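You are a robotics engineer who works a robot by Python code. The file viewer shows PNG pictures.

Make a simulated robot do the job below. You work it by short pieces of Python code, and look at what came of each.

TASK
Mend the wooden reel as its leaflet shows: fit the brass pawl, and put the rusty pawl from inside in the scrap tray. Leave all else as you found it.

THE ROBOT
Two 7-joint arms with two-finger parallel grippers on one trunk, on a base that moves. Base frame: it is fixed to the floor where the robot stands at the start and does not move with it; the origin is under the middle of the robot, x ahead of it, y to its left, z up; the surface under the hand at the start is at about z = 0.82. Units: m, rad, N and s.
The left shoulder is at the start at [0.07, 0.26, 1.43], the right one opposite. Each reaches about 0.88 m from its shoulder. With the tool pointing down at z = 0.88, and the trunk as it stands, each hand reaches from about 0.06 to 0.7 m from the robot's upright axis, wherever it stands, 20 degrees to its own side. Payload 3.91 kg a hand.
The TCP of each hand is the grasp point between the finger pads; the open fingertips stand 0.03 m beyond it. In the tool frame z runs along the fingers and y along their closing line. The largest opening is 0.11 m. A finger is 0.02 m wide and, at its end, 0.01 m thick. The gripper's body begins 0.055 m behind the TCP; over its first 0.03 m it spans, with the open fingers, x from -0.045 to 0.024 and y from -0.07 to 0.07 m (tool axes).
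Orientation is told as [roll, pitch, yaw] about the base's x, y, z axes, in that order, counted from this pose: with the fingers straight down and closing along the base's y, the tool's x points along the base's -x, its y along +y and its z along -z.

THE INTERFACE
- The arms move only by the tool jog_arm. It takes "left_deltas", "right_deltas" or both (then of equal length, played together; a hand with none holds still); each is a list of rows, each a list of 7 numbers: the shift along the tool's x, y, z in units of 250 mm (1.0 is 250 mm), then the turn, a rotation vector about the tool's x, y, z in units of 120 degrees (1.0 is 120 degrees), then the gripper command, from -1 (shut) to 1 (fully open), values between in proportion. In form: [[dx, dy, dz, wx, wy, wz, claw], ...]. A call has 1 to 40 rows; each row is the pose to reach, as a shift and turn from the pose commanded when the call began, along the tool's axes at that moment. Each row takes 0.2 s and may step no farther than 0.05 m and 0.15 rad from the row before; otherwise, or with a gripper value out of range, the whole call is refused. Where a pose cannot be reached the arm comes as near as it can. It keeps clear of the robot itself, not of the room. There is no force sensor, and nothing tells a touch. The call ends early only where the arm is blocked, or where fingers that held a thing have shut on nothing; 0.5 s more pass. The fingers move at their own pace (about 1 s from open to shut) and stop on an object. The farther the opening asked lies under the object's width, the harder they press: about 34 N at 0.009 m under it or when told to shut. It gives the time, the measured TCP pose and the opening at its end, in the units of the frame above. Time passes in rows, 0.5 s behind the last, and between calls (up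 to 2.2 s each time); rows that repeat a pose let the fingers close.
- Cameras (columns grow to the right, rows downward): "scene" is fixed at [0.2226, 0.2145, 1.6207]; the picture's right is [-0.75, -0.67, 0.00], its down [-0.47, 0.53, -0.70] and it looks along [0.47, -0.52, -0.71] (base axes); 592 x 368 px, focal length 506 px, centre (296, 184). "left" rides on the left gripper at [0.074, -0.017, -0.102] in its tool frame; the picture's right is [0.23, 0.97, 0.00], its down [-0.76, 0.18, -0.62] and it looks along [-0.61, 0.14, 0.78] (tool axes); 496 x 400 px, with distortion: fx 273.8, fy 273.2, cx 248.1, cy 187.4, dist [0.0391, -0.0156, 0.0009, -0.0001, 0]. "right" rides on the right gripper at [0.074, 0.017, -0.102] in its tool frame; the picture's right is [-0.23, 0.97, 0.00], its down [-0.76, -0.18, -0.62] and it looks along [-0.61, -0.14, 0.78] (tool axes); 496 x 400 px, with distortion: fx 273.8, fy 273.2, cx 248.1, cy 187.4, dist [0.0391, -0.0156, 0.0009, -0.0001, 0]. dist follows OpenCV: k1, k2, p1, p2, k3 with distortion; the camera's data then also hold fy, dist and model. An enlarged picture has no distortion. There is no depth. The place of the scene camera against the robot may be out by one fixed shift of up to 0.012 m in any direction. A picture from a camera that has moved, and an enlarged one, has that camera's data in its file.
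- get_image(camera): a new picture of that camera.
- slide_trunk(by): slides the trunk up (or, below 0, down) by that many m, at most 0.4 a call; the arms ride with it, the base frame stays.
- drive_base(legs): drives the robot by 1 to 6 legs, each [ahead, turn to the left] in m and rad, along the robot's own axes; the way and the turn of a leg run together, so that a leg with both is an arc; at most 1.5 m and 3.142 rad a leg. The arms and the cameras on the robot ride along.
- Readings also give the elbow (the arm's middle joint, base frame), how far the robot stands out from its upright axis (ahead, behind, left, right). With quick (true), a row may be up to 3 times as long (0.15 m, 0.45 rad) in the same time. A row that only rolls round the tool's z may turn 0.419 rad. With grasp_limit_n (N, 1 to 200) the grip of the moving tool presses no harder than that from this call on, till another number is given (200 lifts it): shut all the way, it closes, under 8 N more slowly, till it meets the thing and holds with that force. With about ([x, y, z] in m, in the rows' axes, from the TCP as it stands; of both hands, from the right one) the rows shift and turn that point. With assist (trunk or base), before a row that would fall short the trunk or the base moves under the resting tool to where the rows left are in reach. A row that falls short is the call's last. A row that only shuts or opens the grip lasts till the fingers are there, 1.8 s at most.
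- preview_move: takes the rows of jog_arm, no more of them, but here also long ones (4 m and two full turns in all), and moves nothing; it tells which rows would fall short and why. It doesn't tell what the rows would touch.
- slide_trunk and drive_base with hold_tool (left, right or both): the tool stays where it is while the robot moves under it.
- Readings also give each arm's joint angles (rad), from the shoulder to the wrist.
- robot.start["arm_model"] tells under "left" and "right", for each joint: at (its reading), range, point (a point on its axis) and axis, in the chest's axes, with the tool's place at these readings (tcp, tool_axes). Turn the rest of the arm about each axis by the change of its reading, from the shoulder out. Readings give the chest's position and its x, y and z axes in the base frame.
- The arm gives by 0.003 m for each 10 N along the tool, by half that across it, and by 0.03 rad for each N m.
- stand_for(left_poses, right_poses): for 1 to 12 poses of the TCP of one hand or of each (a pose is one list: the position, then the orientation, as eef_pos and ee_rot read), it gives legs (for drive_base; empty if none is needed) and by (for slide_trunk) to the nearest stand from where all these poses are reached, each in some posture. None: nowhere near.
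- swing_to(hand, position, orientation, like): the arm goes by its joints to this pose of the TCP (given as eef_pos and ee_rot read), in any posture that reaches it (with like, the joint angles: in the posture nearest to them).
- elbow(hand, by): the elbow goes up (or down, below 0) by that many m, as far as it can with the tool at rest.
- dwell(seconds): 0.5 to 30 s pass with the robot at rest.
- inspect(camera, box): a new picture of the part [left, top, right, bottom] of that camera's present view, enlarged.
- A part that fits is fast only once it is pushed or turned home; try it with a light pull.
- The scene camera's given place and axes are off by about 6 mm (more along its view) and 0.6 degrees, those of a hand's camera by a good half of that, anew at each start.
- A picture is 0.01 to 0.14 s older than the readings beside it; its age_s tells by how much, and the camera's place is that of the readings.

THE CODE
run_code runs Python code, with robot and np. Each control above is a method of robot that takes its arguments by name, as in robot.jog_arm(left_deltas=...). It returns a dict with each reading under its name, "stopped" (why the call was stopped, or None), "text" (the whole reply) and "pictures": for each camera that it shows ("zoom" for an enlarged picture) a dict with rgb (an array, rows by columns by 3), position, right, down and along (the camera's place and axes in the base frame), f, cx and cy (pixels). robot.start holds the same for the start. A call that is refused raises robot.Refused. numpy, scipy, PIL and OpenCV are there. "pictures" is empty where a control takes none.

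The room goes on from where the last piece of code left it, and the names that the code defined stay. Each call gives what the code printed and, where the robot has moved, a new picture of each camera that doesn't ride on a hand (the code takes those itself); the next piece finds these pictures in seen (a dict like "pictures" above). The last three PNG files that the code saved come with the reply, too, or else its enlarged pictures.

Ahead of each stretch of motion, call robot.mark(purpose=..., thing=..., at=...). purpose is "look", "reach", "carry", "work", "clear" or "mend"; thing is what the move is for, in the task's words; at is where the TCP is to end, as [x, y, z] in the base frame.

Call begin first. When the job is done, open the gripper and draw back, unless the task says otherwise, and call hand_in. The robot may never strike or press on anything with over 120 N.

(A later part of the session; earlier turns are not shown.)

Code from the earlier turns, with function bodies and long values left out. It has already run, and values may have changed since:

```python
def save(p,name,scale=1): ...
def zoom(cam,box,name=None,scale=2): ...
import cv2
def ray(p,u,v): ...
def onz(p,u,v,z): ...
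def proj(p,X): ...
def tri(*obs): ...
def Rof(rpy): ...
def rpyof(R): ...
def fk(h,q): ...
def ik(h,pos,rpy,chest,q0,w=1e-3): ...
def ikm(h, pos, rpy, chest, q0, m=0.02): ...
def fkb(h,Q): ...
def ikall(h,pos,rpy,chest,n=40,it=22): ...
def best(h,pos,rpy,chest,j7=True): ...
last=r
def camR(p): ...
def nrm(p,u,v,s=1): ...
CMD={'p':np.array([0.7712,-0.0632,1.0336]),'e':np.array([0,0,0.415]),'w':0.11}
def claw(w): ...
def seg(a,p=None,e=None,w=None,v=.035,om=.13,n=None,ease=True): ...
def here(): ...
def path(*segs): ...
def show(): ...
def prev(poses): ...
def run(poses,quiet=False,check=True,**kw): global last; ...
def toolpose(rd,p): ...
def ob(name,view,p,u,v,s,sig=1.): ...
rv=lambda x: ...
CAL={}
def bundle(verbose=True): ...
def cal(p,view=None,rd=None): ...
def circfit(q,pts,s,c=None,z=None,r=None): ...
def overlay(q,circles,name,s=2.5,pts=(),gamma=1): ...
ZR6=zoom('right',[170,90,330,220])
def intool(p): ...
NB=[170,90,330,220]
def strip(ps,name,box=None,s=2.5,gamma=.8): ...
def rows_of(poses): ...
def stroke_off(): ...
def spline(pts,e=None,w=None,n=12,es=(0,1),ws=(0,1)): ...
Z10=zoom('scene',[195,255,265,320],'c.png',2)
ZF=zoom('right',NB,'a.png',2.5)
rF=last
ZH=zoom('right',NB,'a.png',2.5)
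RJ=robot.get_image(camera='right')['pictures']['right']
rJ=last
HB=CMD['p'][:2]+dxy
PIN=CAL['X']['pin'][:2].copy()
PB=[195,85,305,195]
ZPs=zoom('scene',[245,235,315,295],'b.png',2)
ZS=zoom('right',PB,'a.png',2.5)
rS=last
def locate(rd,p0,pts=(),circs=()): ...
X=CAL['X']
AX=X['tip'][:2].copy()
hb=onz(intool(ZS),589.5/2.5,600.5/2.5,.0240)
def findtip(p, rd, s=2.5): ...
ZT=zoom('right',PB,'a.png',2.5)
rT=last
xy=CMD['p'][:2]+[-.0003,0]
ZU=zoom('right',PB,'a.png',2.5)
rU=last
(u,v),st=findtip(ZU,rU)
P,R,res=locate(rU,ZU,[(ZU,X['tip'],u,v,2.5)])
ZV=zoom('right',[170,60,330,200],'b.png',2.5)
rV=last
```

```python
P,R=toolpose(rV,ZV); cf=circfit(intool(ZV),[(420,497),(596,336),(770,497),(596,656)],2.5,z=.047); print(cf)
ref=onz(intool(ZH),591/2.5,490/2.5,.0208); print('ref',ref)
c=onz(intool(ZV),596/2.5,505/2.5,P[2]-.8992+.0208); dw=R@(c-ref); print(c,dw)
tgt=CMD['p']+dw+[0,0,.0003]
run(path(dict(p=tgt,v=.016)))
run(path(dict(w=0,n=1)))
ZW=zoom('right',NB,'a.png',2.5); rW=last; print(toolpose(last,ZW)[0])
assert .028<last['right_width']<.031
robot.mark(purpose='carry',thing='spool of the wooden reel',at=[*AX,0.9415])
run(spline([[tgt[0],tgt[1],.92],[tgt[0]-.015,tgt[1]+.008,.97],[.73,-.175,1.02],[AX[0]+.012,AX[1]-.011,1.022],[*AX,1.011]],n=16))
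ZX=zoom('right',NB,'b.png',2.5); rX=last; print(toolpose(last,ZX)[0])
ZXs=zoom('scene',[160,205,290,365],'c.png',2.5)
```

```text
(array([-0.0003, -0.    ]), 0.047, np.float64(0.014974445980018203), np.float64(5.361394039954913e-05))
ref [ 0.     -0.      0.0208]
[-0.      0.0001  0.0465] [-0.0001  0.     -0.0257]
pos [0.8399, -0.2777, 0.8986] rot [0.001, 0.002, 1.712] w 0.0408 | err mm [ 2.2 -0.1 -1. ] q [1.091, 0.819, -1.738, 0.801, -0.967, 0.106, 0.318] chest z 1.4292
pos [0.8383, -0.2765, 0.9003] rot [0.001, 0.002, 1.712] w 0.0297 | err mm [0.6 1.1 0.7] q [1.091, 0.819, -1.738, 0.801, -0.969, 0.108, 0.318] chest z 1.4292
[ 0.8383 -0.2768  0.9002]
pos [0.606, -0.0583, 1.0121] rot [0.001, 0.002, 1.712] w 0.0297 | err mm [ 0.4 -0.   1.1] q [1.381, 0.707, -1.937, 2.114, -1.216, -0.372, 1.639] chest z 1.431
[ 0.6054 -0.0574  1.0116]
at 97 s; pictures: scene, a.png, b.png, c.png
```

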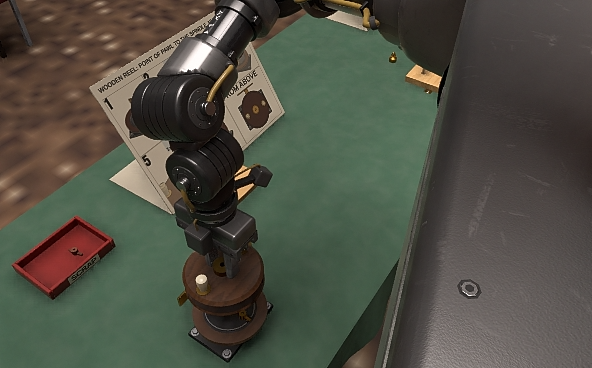

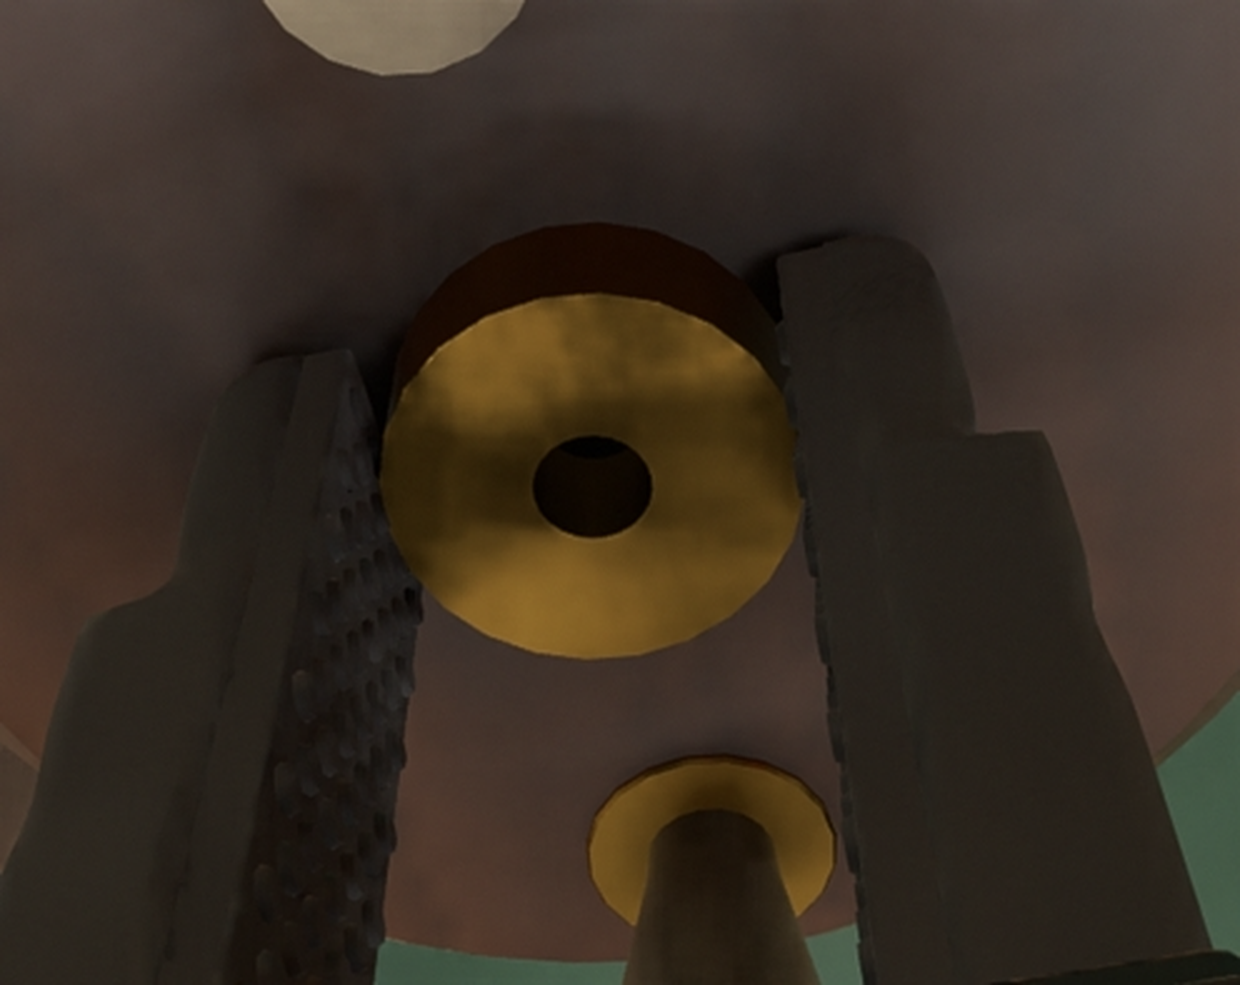

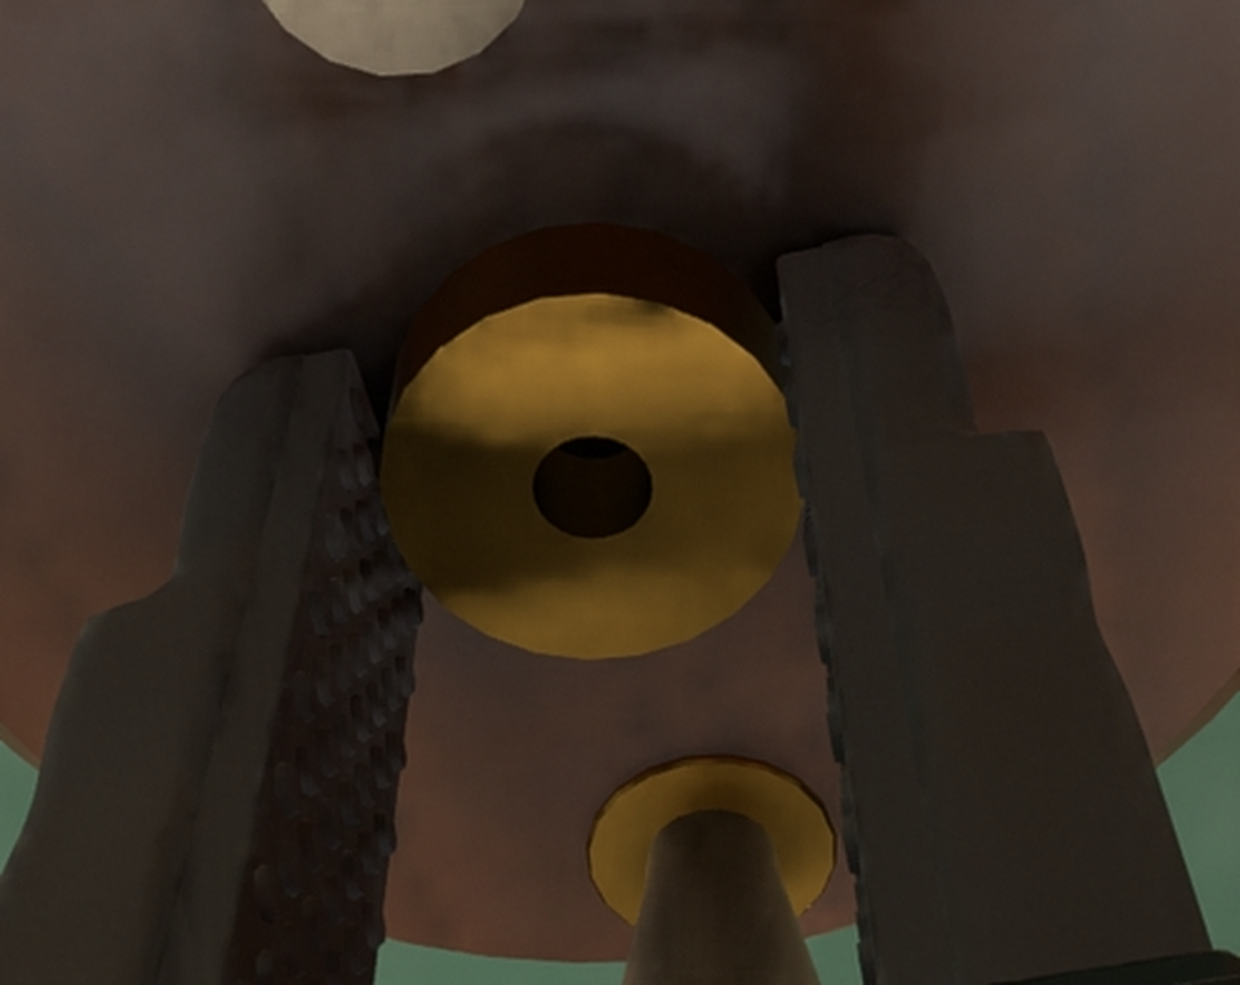

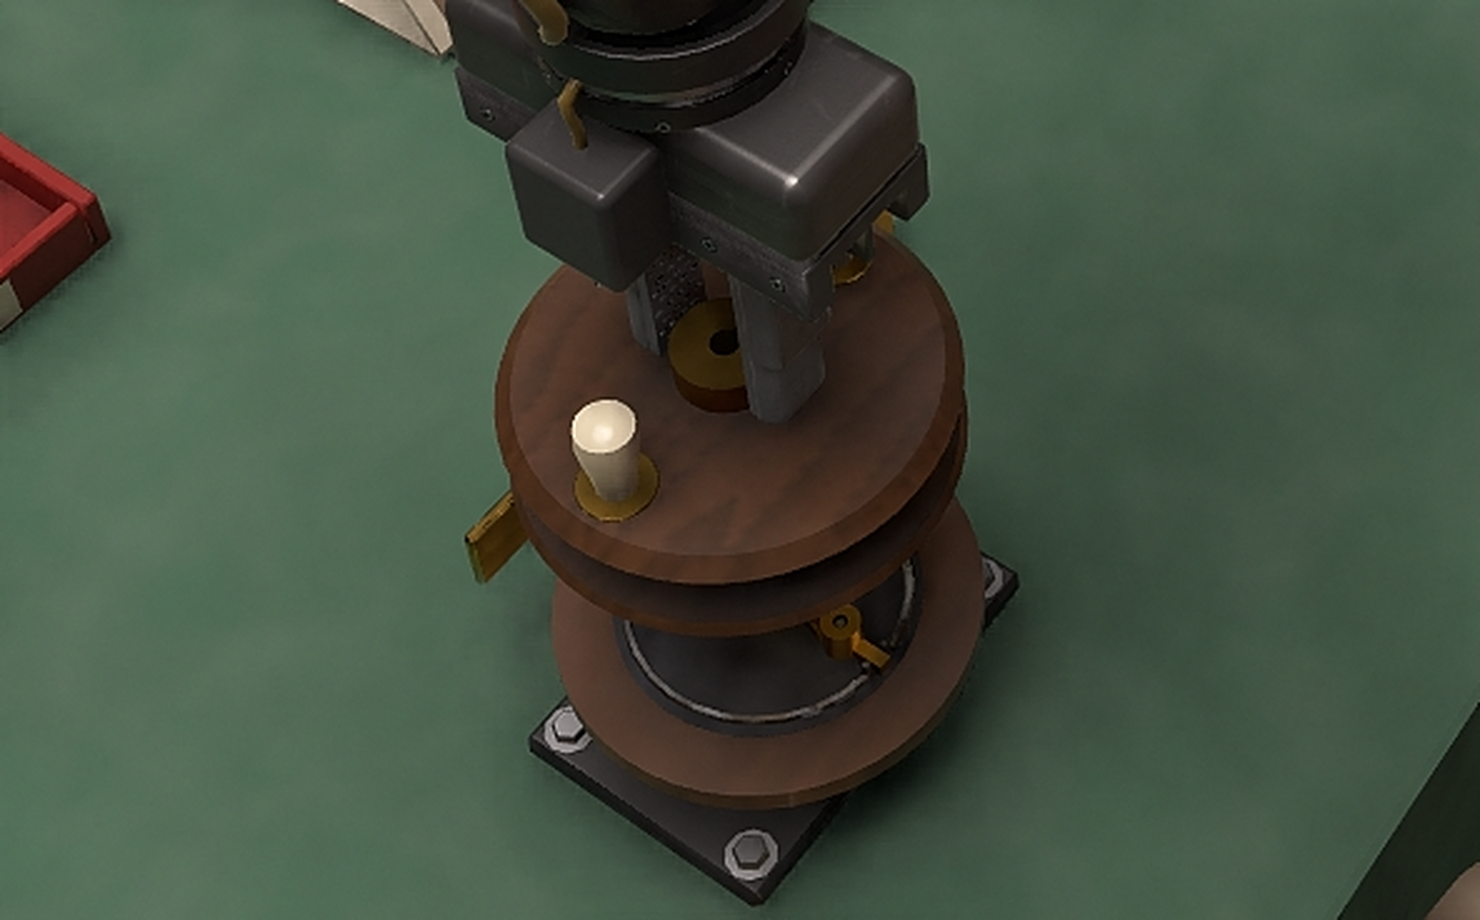

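```python
P,R=toolpose(rX,ZX); h=onz(cal(ZXs,'S'),724.5/2.5,342.5/2.5,P[2]-.021); print(h,AX)
est=(h[:2]+P[:2])/2; xy=CMD['p'][:2]+np.clip(AX-est,-.001,.001); print(xy)
for z,n in((.998,3),(.985,3)):
    run(path(dict(p=[*xy,z],n=n,ease=False)))
    assert last['right_eef_pos'][2]<z+.0028
run(path(dict(p=[*xy,.9400],n=6)))
ZY=zoom('right',NB,'a.png',2.5); rY=last; print(toolpose(last,ZY)[0])
ZYs=zoom('scene',[170,250,290,368],'b.png',2.5)
```

```text
[ 0.6051 -0.0568  0.9906] [ 0.6056 -0.0583]
[ 0.6059 -0.0593]
pos [0.6068, -0.0596, 0.9978] rot [0.001, 0.002, 1.712] w 0.0297 | err mm [ 0.9 -0.3 -0.2] q [1.349, 0.707, -1.939, 2.08, -1.194, -0.393, 1.602] chest z 1.431
pos [0.6066, -0.0584, 0.9856] rot [0.005, 0.002, 1.715] w 0.0297 | err mm [0.7 0.9 0.6] q [1.318, 0.703, -1.943, 2.046, -1.169, -0.407, 1.566] chest z 1.431
pos [0.6062, -0.0592, 0.9432] rot [0.0, 0.0, 1.712] w 0.0297 | err mm [0.3 0.1 3.2] q [1.22, 0.688, -1.95, 1.934, -1.084, -0.459, 1.457] chest z 1.4311
[ 0.606  -0.0585  0.9422]
at 100 s; pictures: scene, a.png, b.png
```

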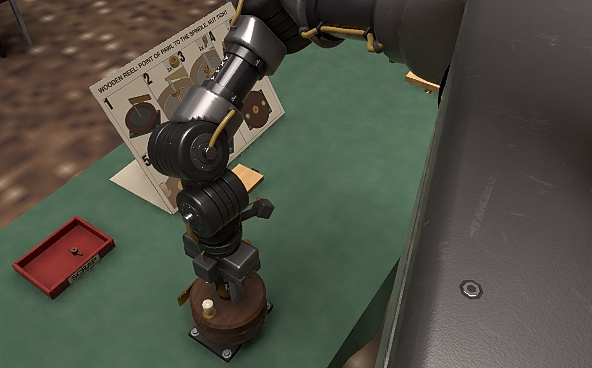

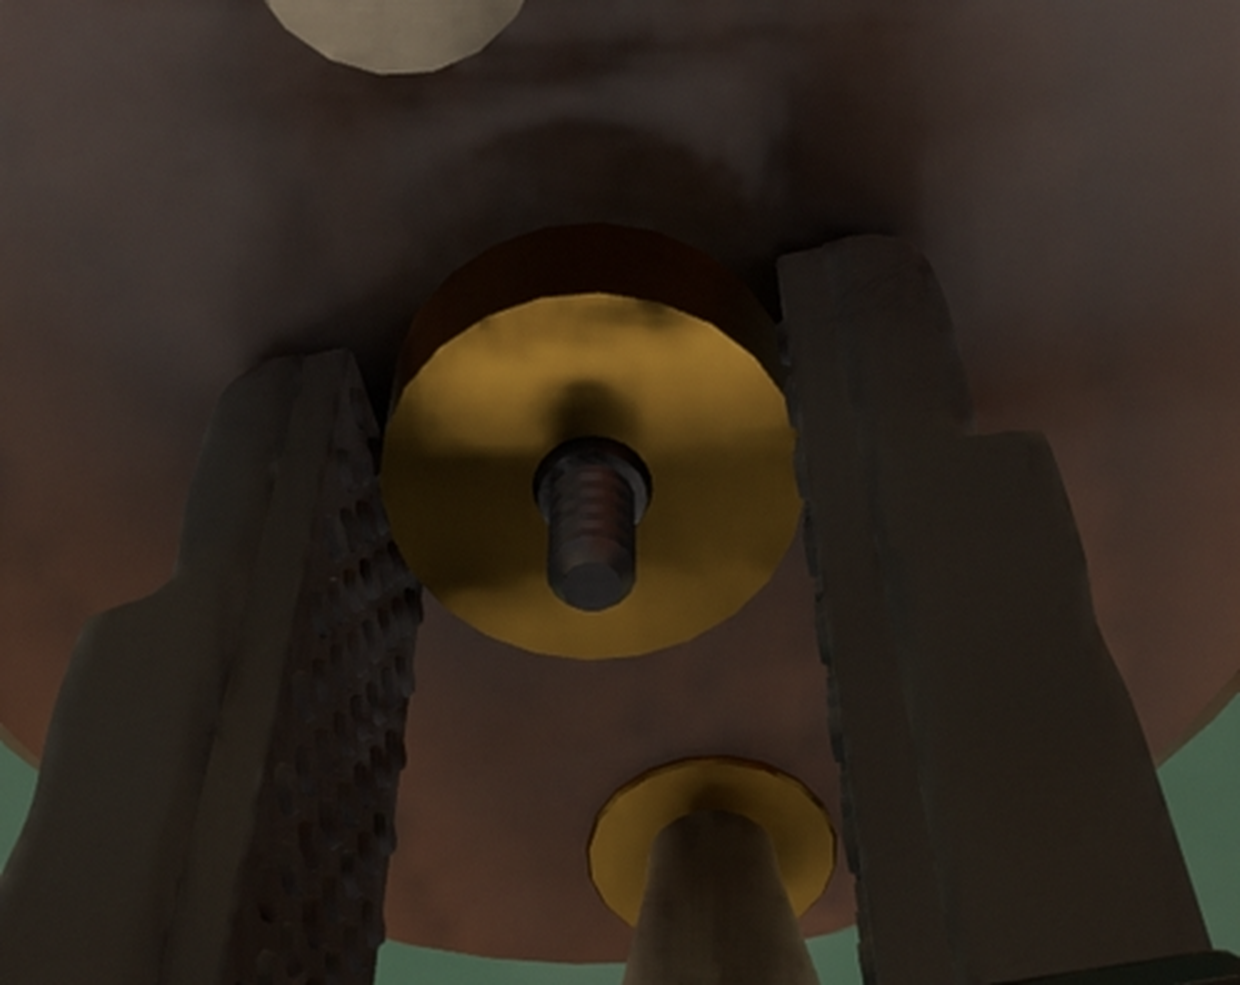

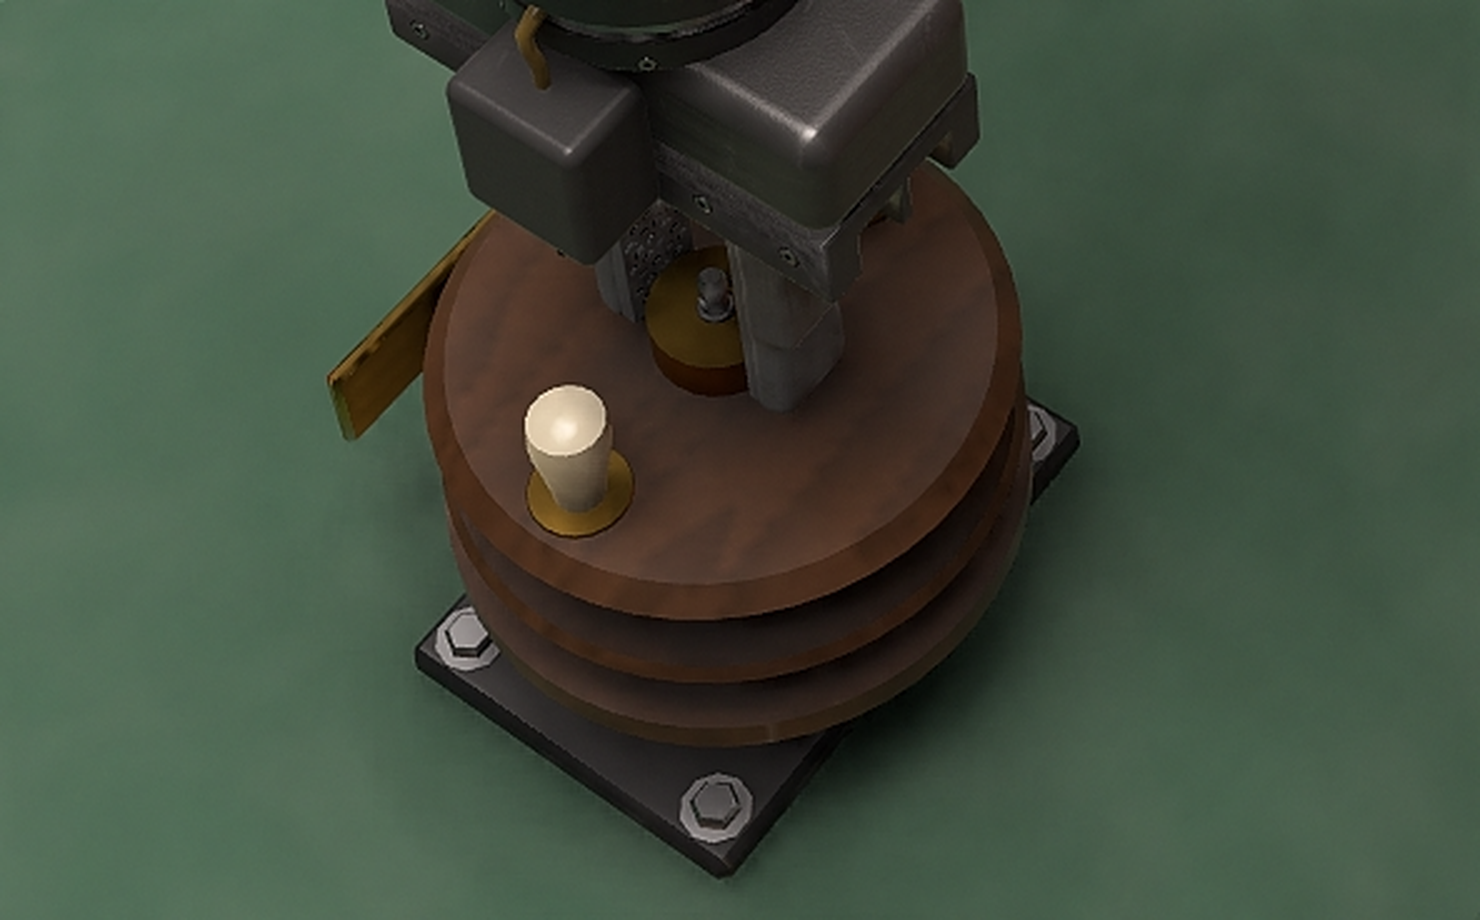

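```python
robot.mark(purpose='clear',thing='spool of the wooden reel',at=[*AX,0.98])
run(path(dict(p=[*xy,.9425],w=.042,n=2)))
NT,er=tri((cal(ZPs,'S'),163.5/2,113.5/2),(cal(ZF,rd=rF),591.5/2.5,521.5/2.5),(cal(RJ,rd=rJ),814/2,383/2)); print(NT,er)
robot.mark(purpose='reach',thing='nut',at=[NT[0],NT[1],0.8525])
run(spline([[xy[0],xy[1],.98],[.668,-.137,.972],[NT[0]-.001,NT[1]+.001,.915],[NT[0],NT[1],.876]],e=[0,0,3.9],n=17,es=(.12,1)))
ZZ=zoom('right',[170,60,330,200],'a.png',2.5); rZ=last; print(toolpose(last,ZZ)[0])
Z13=zoom('scene',[195,255,265,320],'b.png',2)
```

```text
pos [0.6078, -0.0612, 0.9435] rot [0.0, 0.001, 1.712] w 0.0423 | err mm [ 1.9 -1.9  1. ] q [1.223, 0.688, -1.95, 1.937, -1.087, -0.457, 1.461] chest z 1.431
[ 0.7044 -0.1845  0.8326] [0.0004, 0.0007, 0.0005]
pos [0.7053, -0.1853, 0.876] rot [-0.002, -0.003, -2.38] w 0.0423 | err mm [ 0.9 -0.8  0. ] q [1.199, 0.862, -2.114, 1.518, -0.733, -0.195, -1.281] chest z 1.4308
[ 0.7047 -0.1852  0.8763]
at 105 s; pictures: scene, a.png, b.png
```

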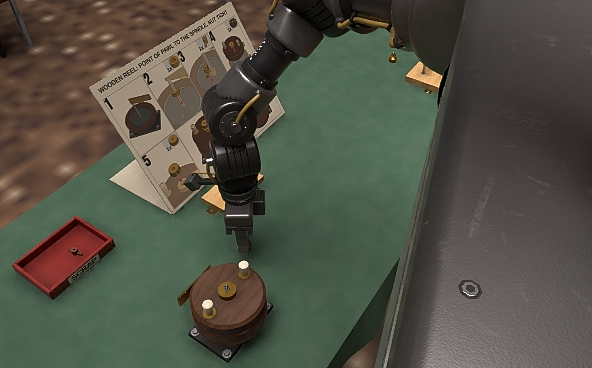

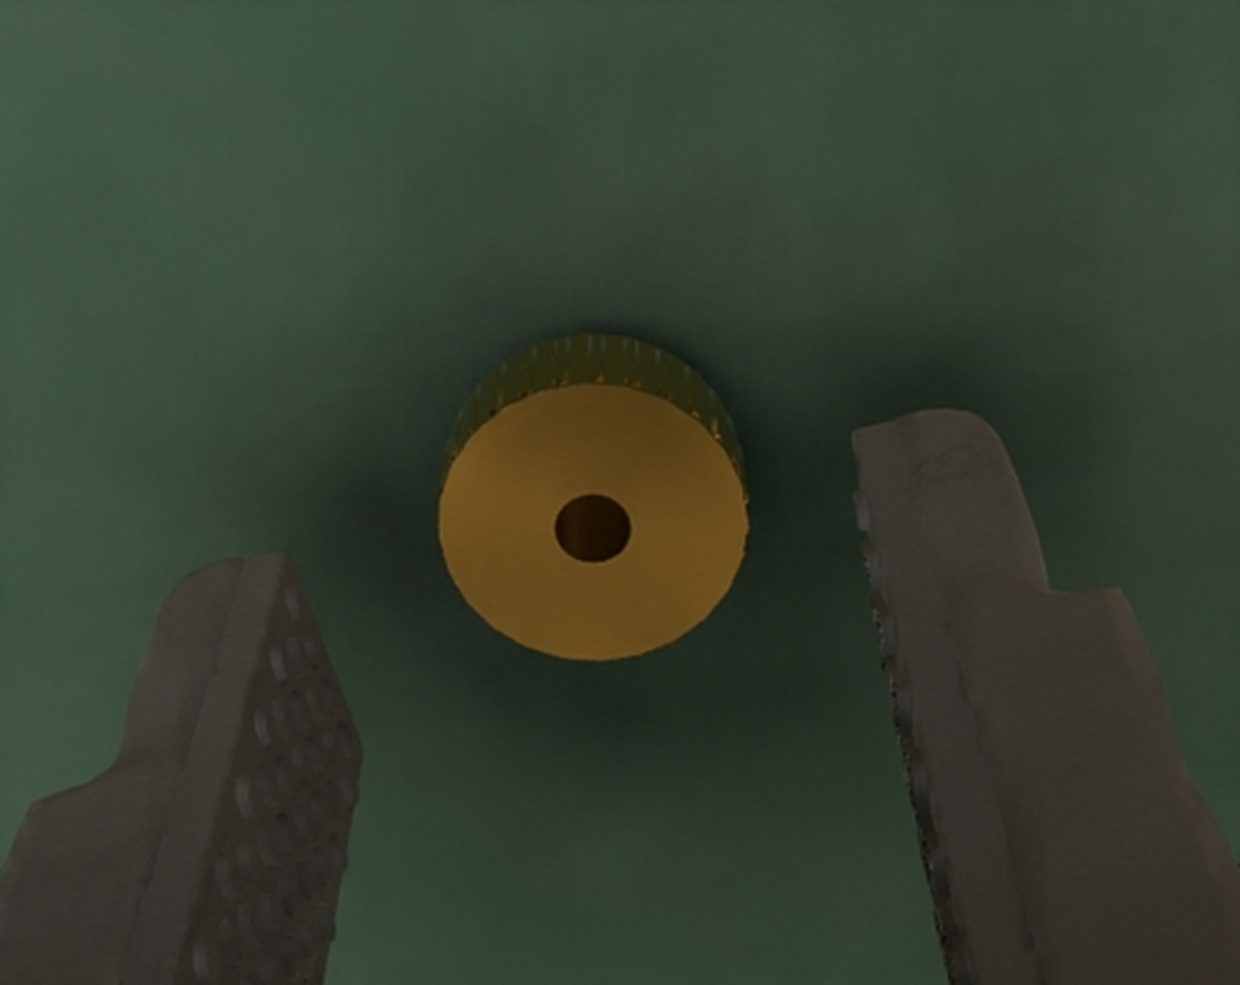

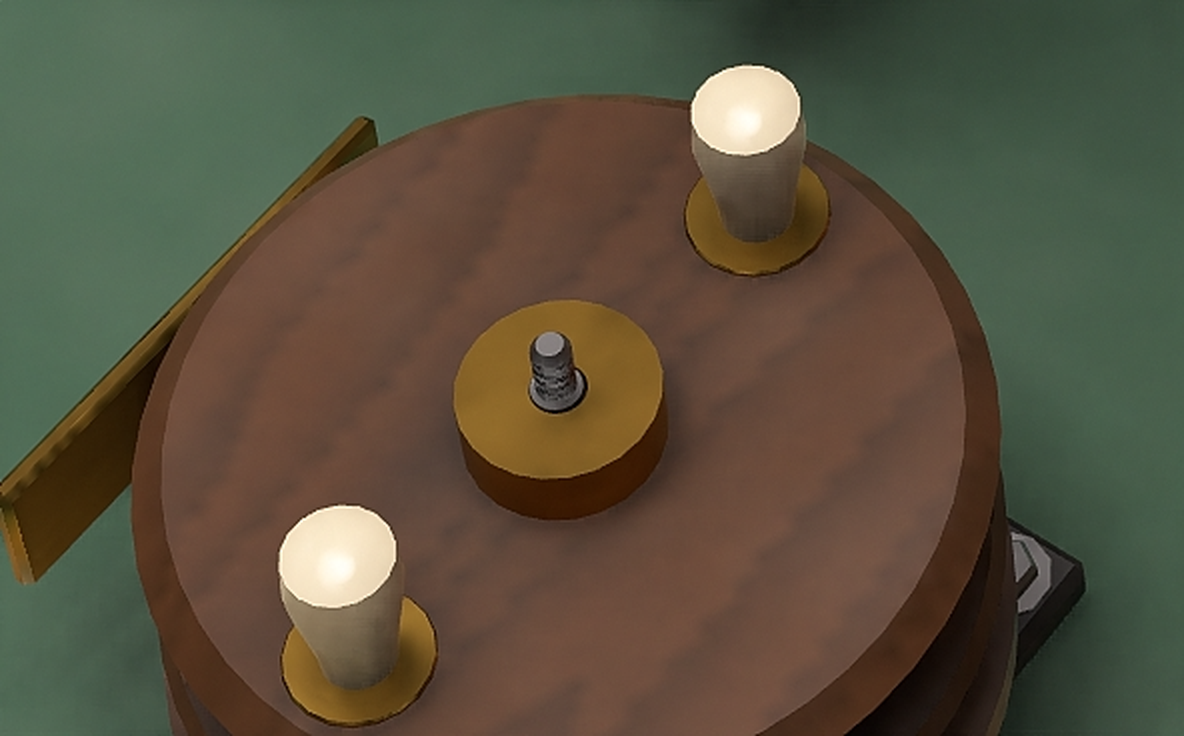

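```python
P,R=toolpose(rZ,ZZ); c=onz(intool(ZZ),593.5/2.5,529/2.5,P[2]-NT[2]); dw=R@(c-[0,0,.0195]); print(c,dw)
tgt=CMD['p']+dw
run(path(dict(p=tgt,v=.016)))
run(path(dict(w=0,n=1)))
assert .023<last['right_width']<.027
robot.mark(purpose='carry',thing='nut',at=[*AX,0.958])
run(spline([[tgt[0],tgt[1],.90],[.672,-.14,.975],[AX[0]+.008,AX[1]-.010,.984],[*AX,.970]],e=[0,0,6.1],n=17,es=(.06,.97)))
ZA1=zoom('right',NB,'a.png',2.5); rA1=last; print(toolpose(last,ZA1)[0])
ZA1w=zoom('right',[130,20,370,240],'b.png',2.5)
ZA1s=zoom('scene',[195,250,265,315],'c.png',2)
```

```text
[-0.0007 -0.0003  0.0437] [-0.0008 -0.0003 -0.0242]
pos [0.7048, -0.1855, 0.8522] rot [-0.002, -0.004, -2.382] w 0.0423 | err mm [ 1.3 -0.7  0.4] q [1.145, 0.826, -2.114, 1.442, -0.689, -0.18, -1.302] chest z 1.4308
pos [0.7047, -0.1853, 0.8524] rot [-0.003, -0.004, -2.382] w 0.0243 | err mm [ 1.2 -0.5  0.6] q [1.145, 0.827, -2.114, 1.442, -0.689, -0.18, -1.304] chest z 1.4308
pos [0.605, -0.0592, 0.9713] rot [0.0, 0.0, -0.179] w 0.0243 | err mm [-0.6 -0.9  1.3] q [1.422, 0.637, -2.18, 2.023, -0.969, -0.396, -2.819] chest z 1.4312
[ 0.6053 -0.0586  0.9714]
at 111 s; pictures: scene, a.png, b.png, c.png
```

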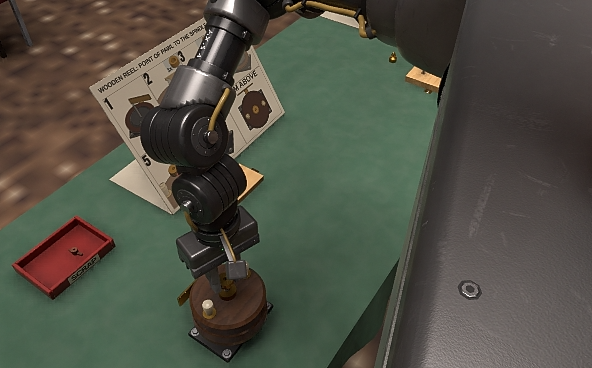

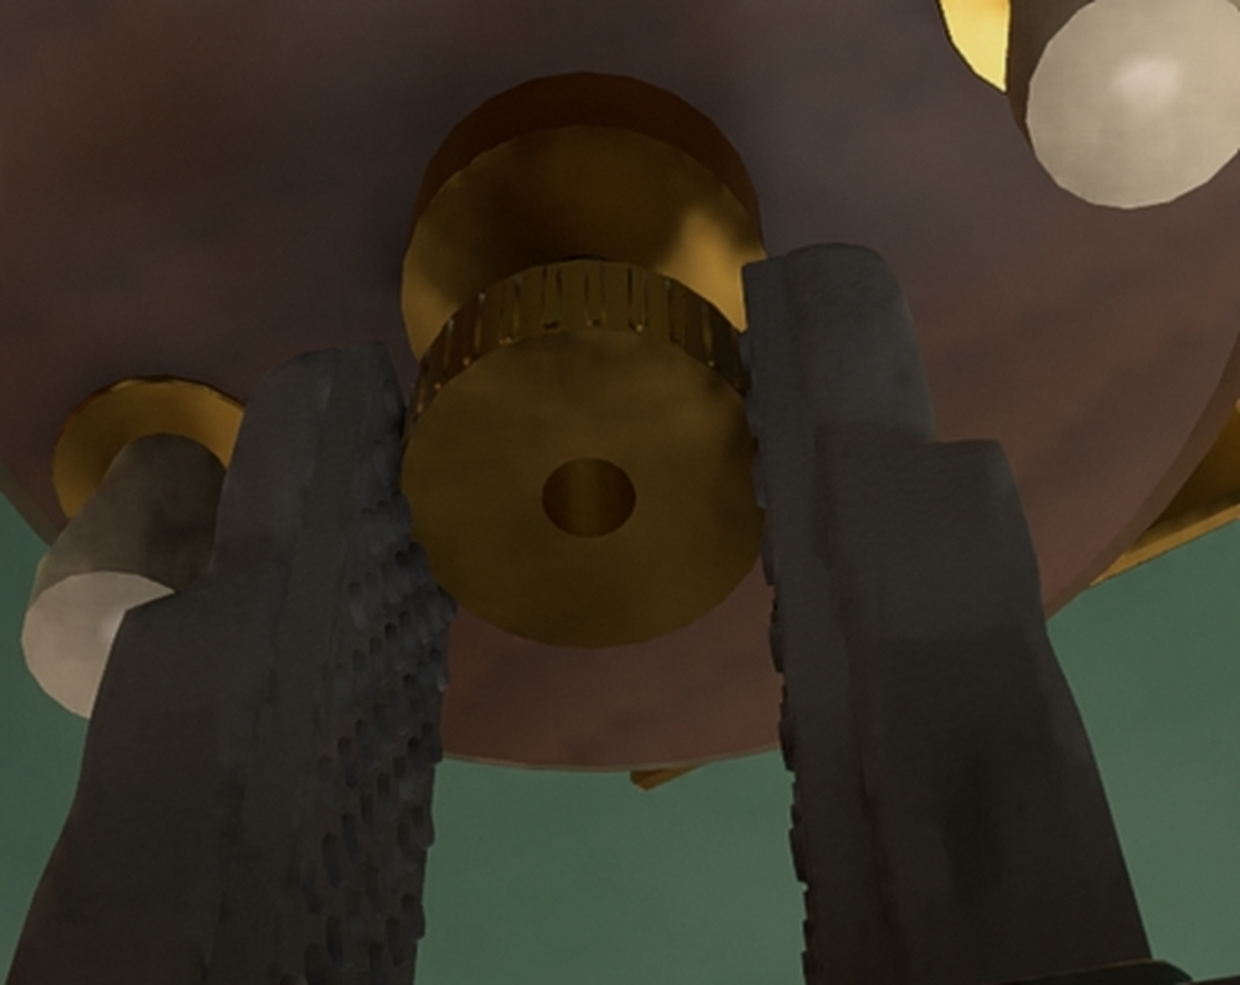

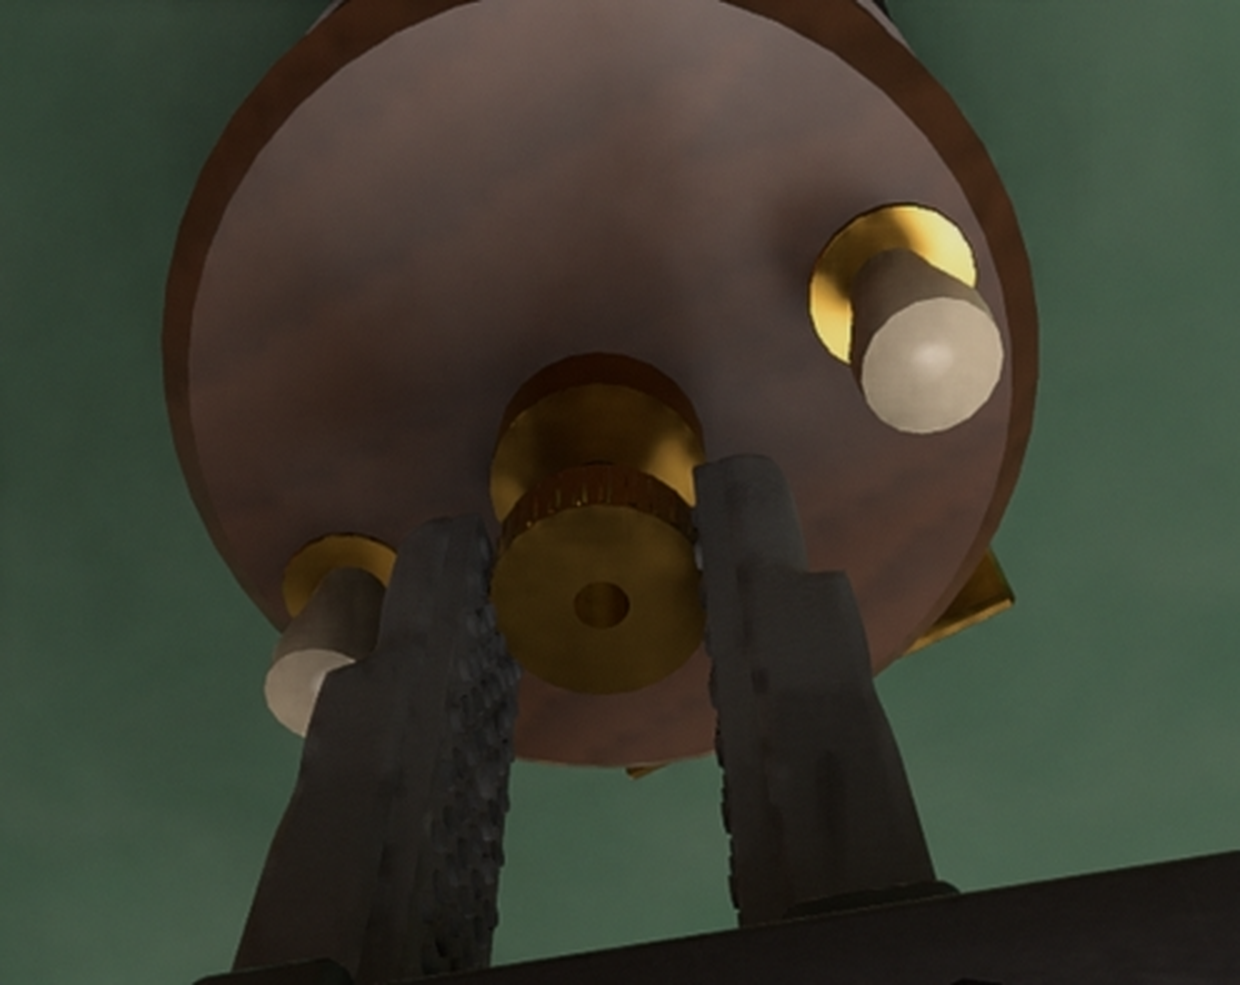

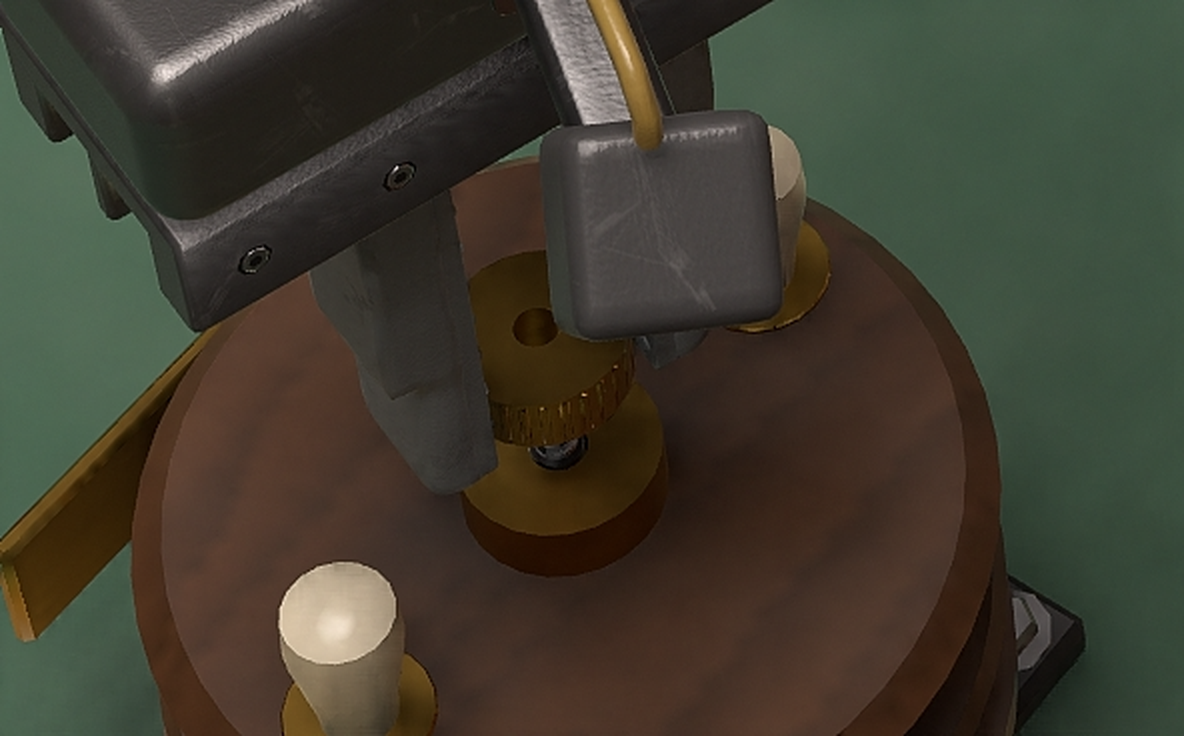

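```python
hubc=circfit(cal(Z13,'S'),[(454,398),(566,299),(663,385),(554,478)],2,z=.9205)[0]; hub0=circfit(cal(Z10,'S'),[(453,398),(565,300),(662,385),(553,479)],2,z=.9205)[0]; print(hubc,hub0)
hc=AX+hubc-hub0
P,R,res=locate(rA1,ZA1,circs=[(ZA1,np.r_[hc,.9207],.015,[(402,290),(585,126),(440,188),(730,190)],2.5),(ZA1,np.r_[hc,.9102],.015,[(590,71)],2.5),(ZA1w,np.r_[hc,.9100],.0578,[(190,360),(1012,370),(600,765),(330,75),(870,72)],2.5)])
print(P,res.round(1))
nt=onz(intool(ZA1),589.5/2.5,497.5/2.5,.0198); print(nt,(P+R@nt),AX)
print(onz(cal(ZA1s,'S'),535.5/2,327/2,P[2]-.0198))
```

```text
[ 0.6056 -0.0586] [ 0.6056 -0.0584]
[ 0.6052 -0.0578  0.9712] [-0.2  1.6 -0.3  0.  -0.2  0.   0.  -1.6  0.  -1.6 -0.2 -1.  -1.1 -0.4  0.7  2.3]
[ 0.0001 -0.0001  0.0198] [ 0.6051 -0.0579  0.9514] [ 0.6056 -0.0583]
[ 0.6053 -0.0576  0.9514]
at 111 s; pictures: none, as the robot has not moved
```

```python
CMD['p']=P.copy()
run(path(dict(p=[*AX,.9565],n=4)))
ZA2=zoom('right',NB,'a.png',2.5); print(toolpose(last,ZA2)[0])
```

```text
pos [0.6062, -0.0583, 0.9585] rot [-0.001, -0.001, -0.18] w 0.0243 | err mm [ 0.6 -0.   2. ] q [1.393, 0.634, -2.182, 1.984, -0.946, -0.405, -2.852] chest z 1.4293
[ 0.606  -0.0585  0.9583]
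at 112 s; pictures: scene, a.png
```

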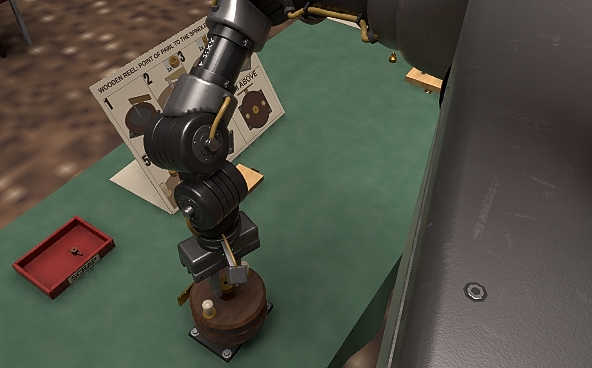

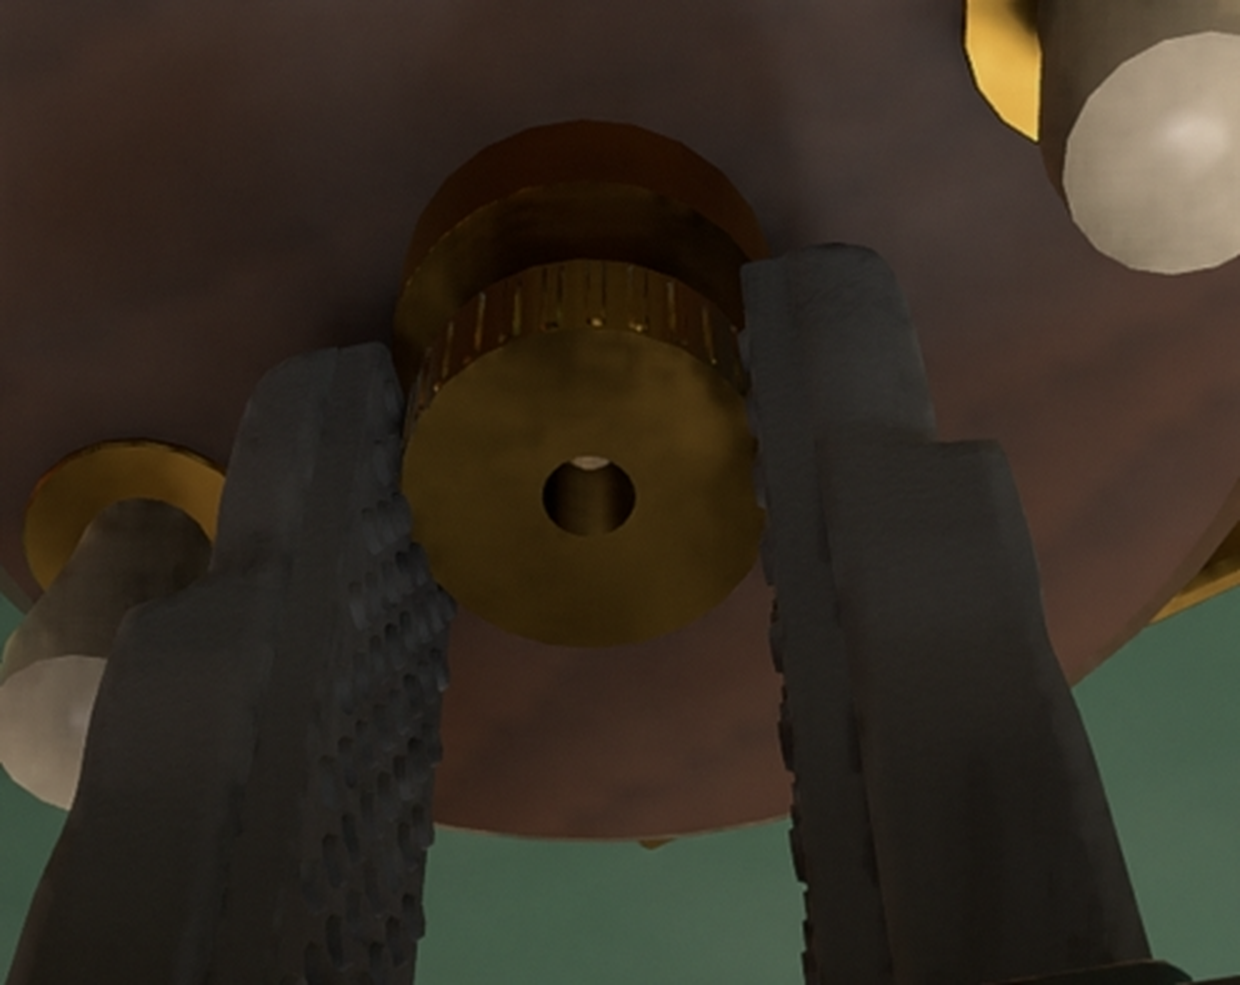

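```python
robot.mark(purpose='work',thing='screw the nut tight',at=[*AX,0.954])
run(path(dict(p=[*AX,.9555],e=[0,0,5.98],n=1),dict(e=[0,0,0.36],om=.39,ease=False)))
ON=[5.74]
HBX=[228,137,264,173]
ZA3=zoom('right',NB,'a.png',2.5); print(toolpose(last,ZA3)[0])
```

```text
pos [0.6063, -0.0584, 0.9578] rot [0.0, -0.004, 0.366] w 0.0243 | err mm [ 0.7 -0.1  2.3] q [1.114, 0.723, -1.721, 1.96, -1.265, -0.489, 2.808] chest z 1.4302
[ 0.6063 -0.0577  0.9569]
at 115 s; pictures: scene, a.png
```

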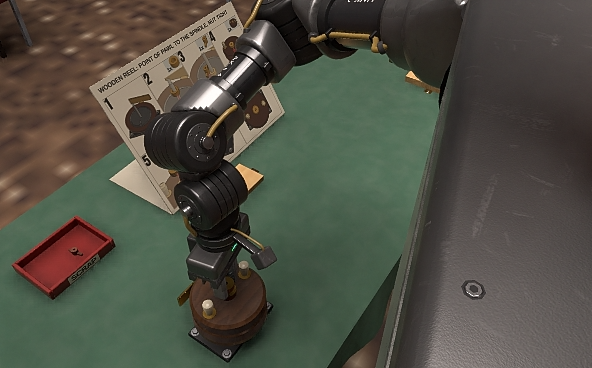

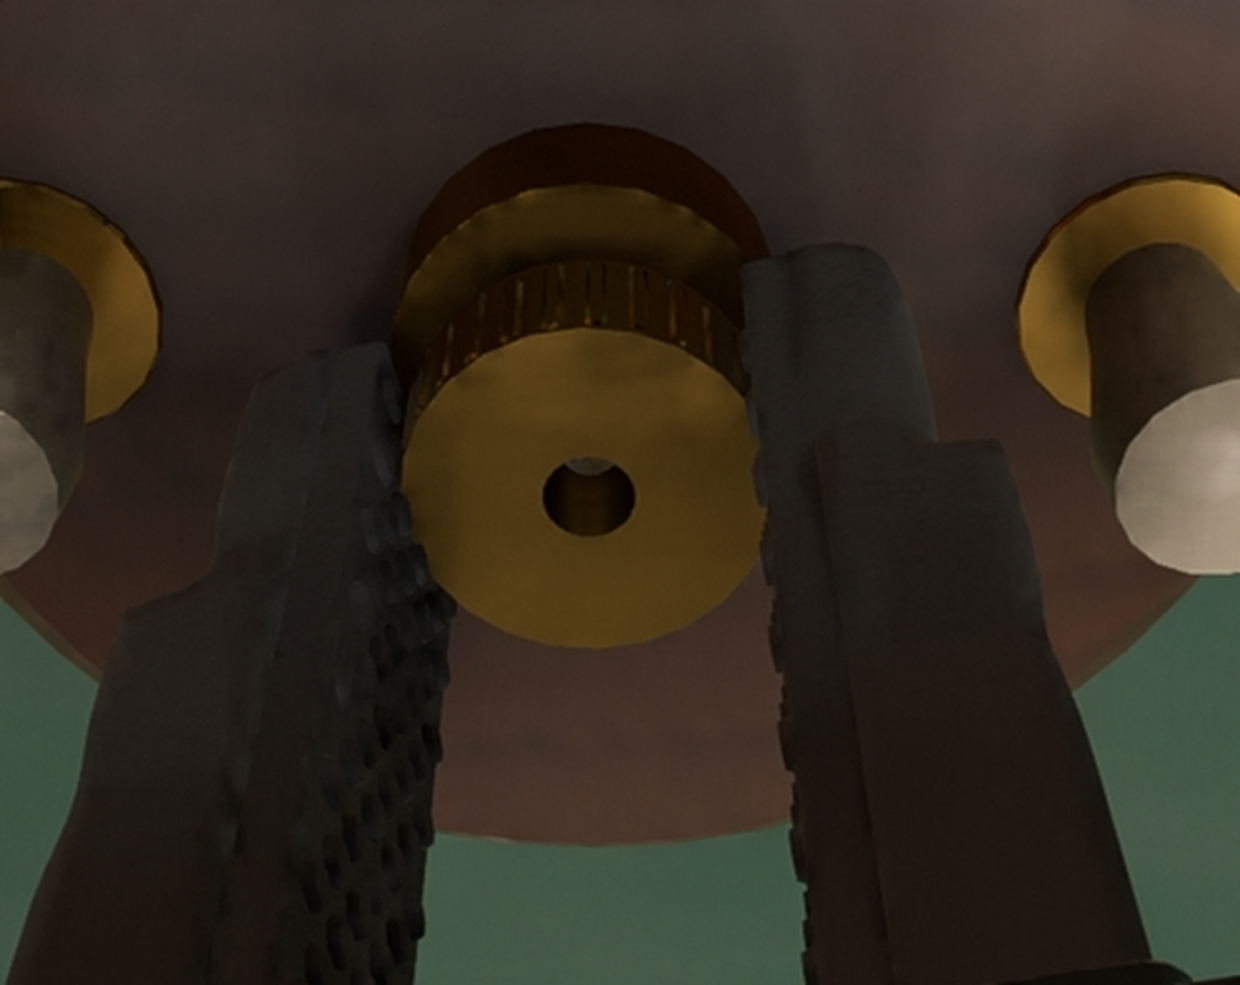

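```python
def rewind(yaw=6.1):
    zg=.9583-.001*sum(ON)/(2*np.pi)
    run(path(dict(p=[*AX,zg],w=.035,n=2),dict(e=[0,0,yaw],om=.41,ease=False)))
    return zg
def stroke_on():
    zg=rewind()
    run(path(dict(w=0,n=1),dict(p=[*AX,zg-.0015],e=[0,0,5.98],n=1),dict(e=[0,0,0.36],om=.405,ease=False))); ON.append(5.74)
robot.mark(purpose='work',thing='screw the nut tight',at=[*AX,0.954])
stroke_on(); Za=zoom('right',NB)
stroke_on(); Zb_=zoom('right',NB); print(toolpose(last,Zb_)[0],sum(ON)/2/np.pi)
strip([Za,Zb_,ZR6],'a.png',(350,100,850,700))
```

```text
pos [0.606, -0.0581, 0.9574] rot [0.002, 0.0, -0.181] w 0.0353 | err mm [0.4 0.2 0. ] q [1.401, 0.625, -2.201, 1.986, -0.93, -0.401, -2.845] chest z 1.4298
pos [0.6053, -0.0572, 0.9557] rot [0.003, 0.001, 0.356] w 0.0244 | err mm [-0.3  1.1 -0.2] q [1.117, 0.724, -1.728, 1.958, -1.255, -0.483, 2.813] chest z 1.4298
pos [0.6053, -0.0578, 0.9562] rot [0.0, -0.002, -0.181] w 0.0357 | err mm [-0.3  0.5 -0.3] q [1.401, 0.623, -2.204, 1.986, -0.929, -0.405, -2.843] chest z 1.4286
pos [0.607, -0.0577, 0.9549] rot [0.0, -0.003, 0.356] w 0.0244 | err mm [ 1.4  0.6 -0.1] q [1.087, 0.726, -1.686, 1.953, -1.281, -0.497, 2.803] chest z 1.4291
[ 0.6069 -0.0579  0.9545] 2.7406481200424375
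at 131 s; pictures: scene, a.png
```

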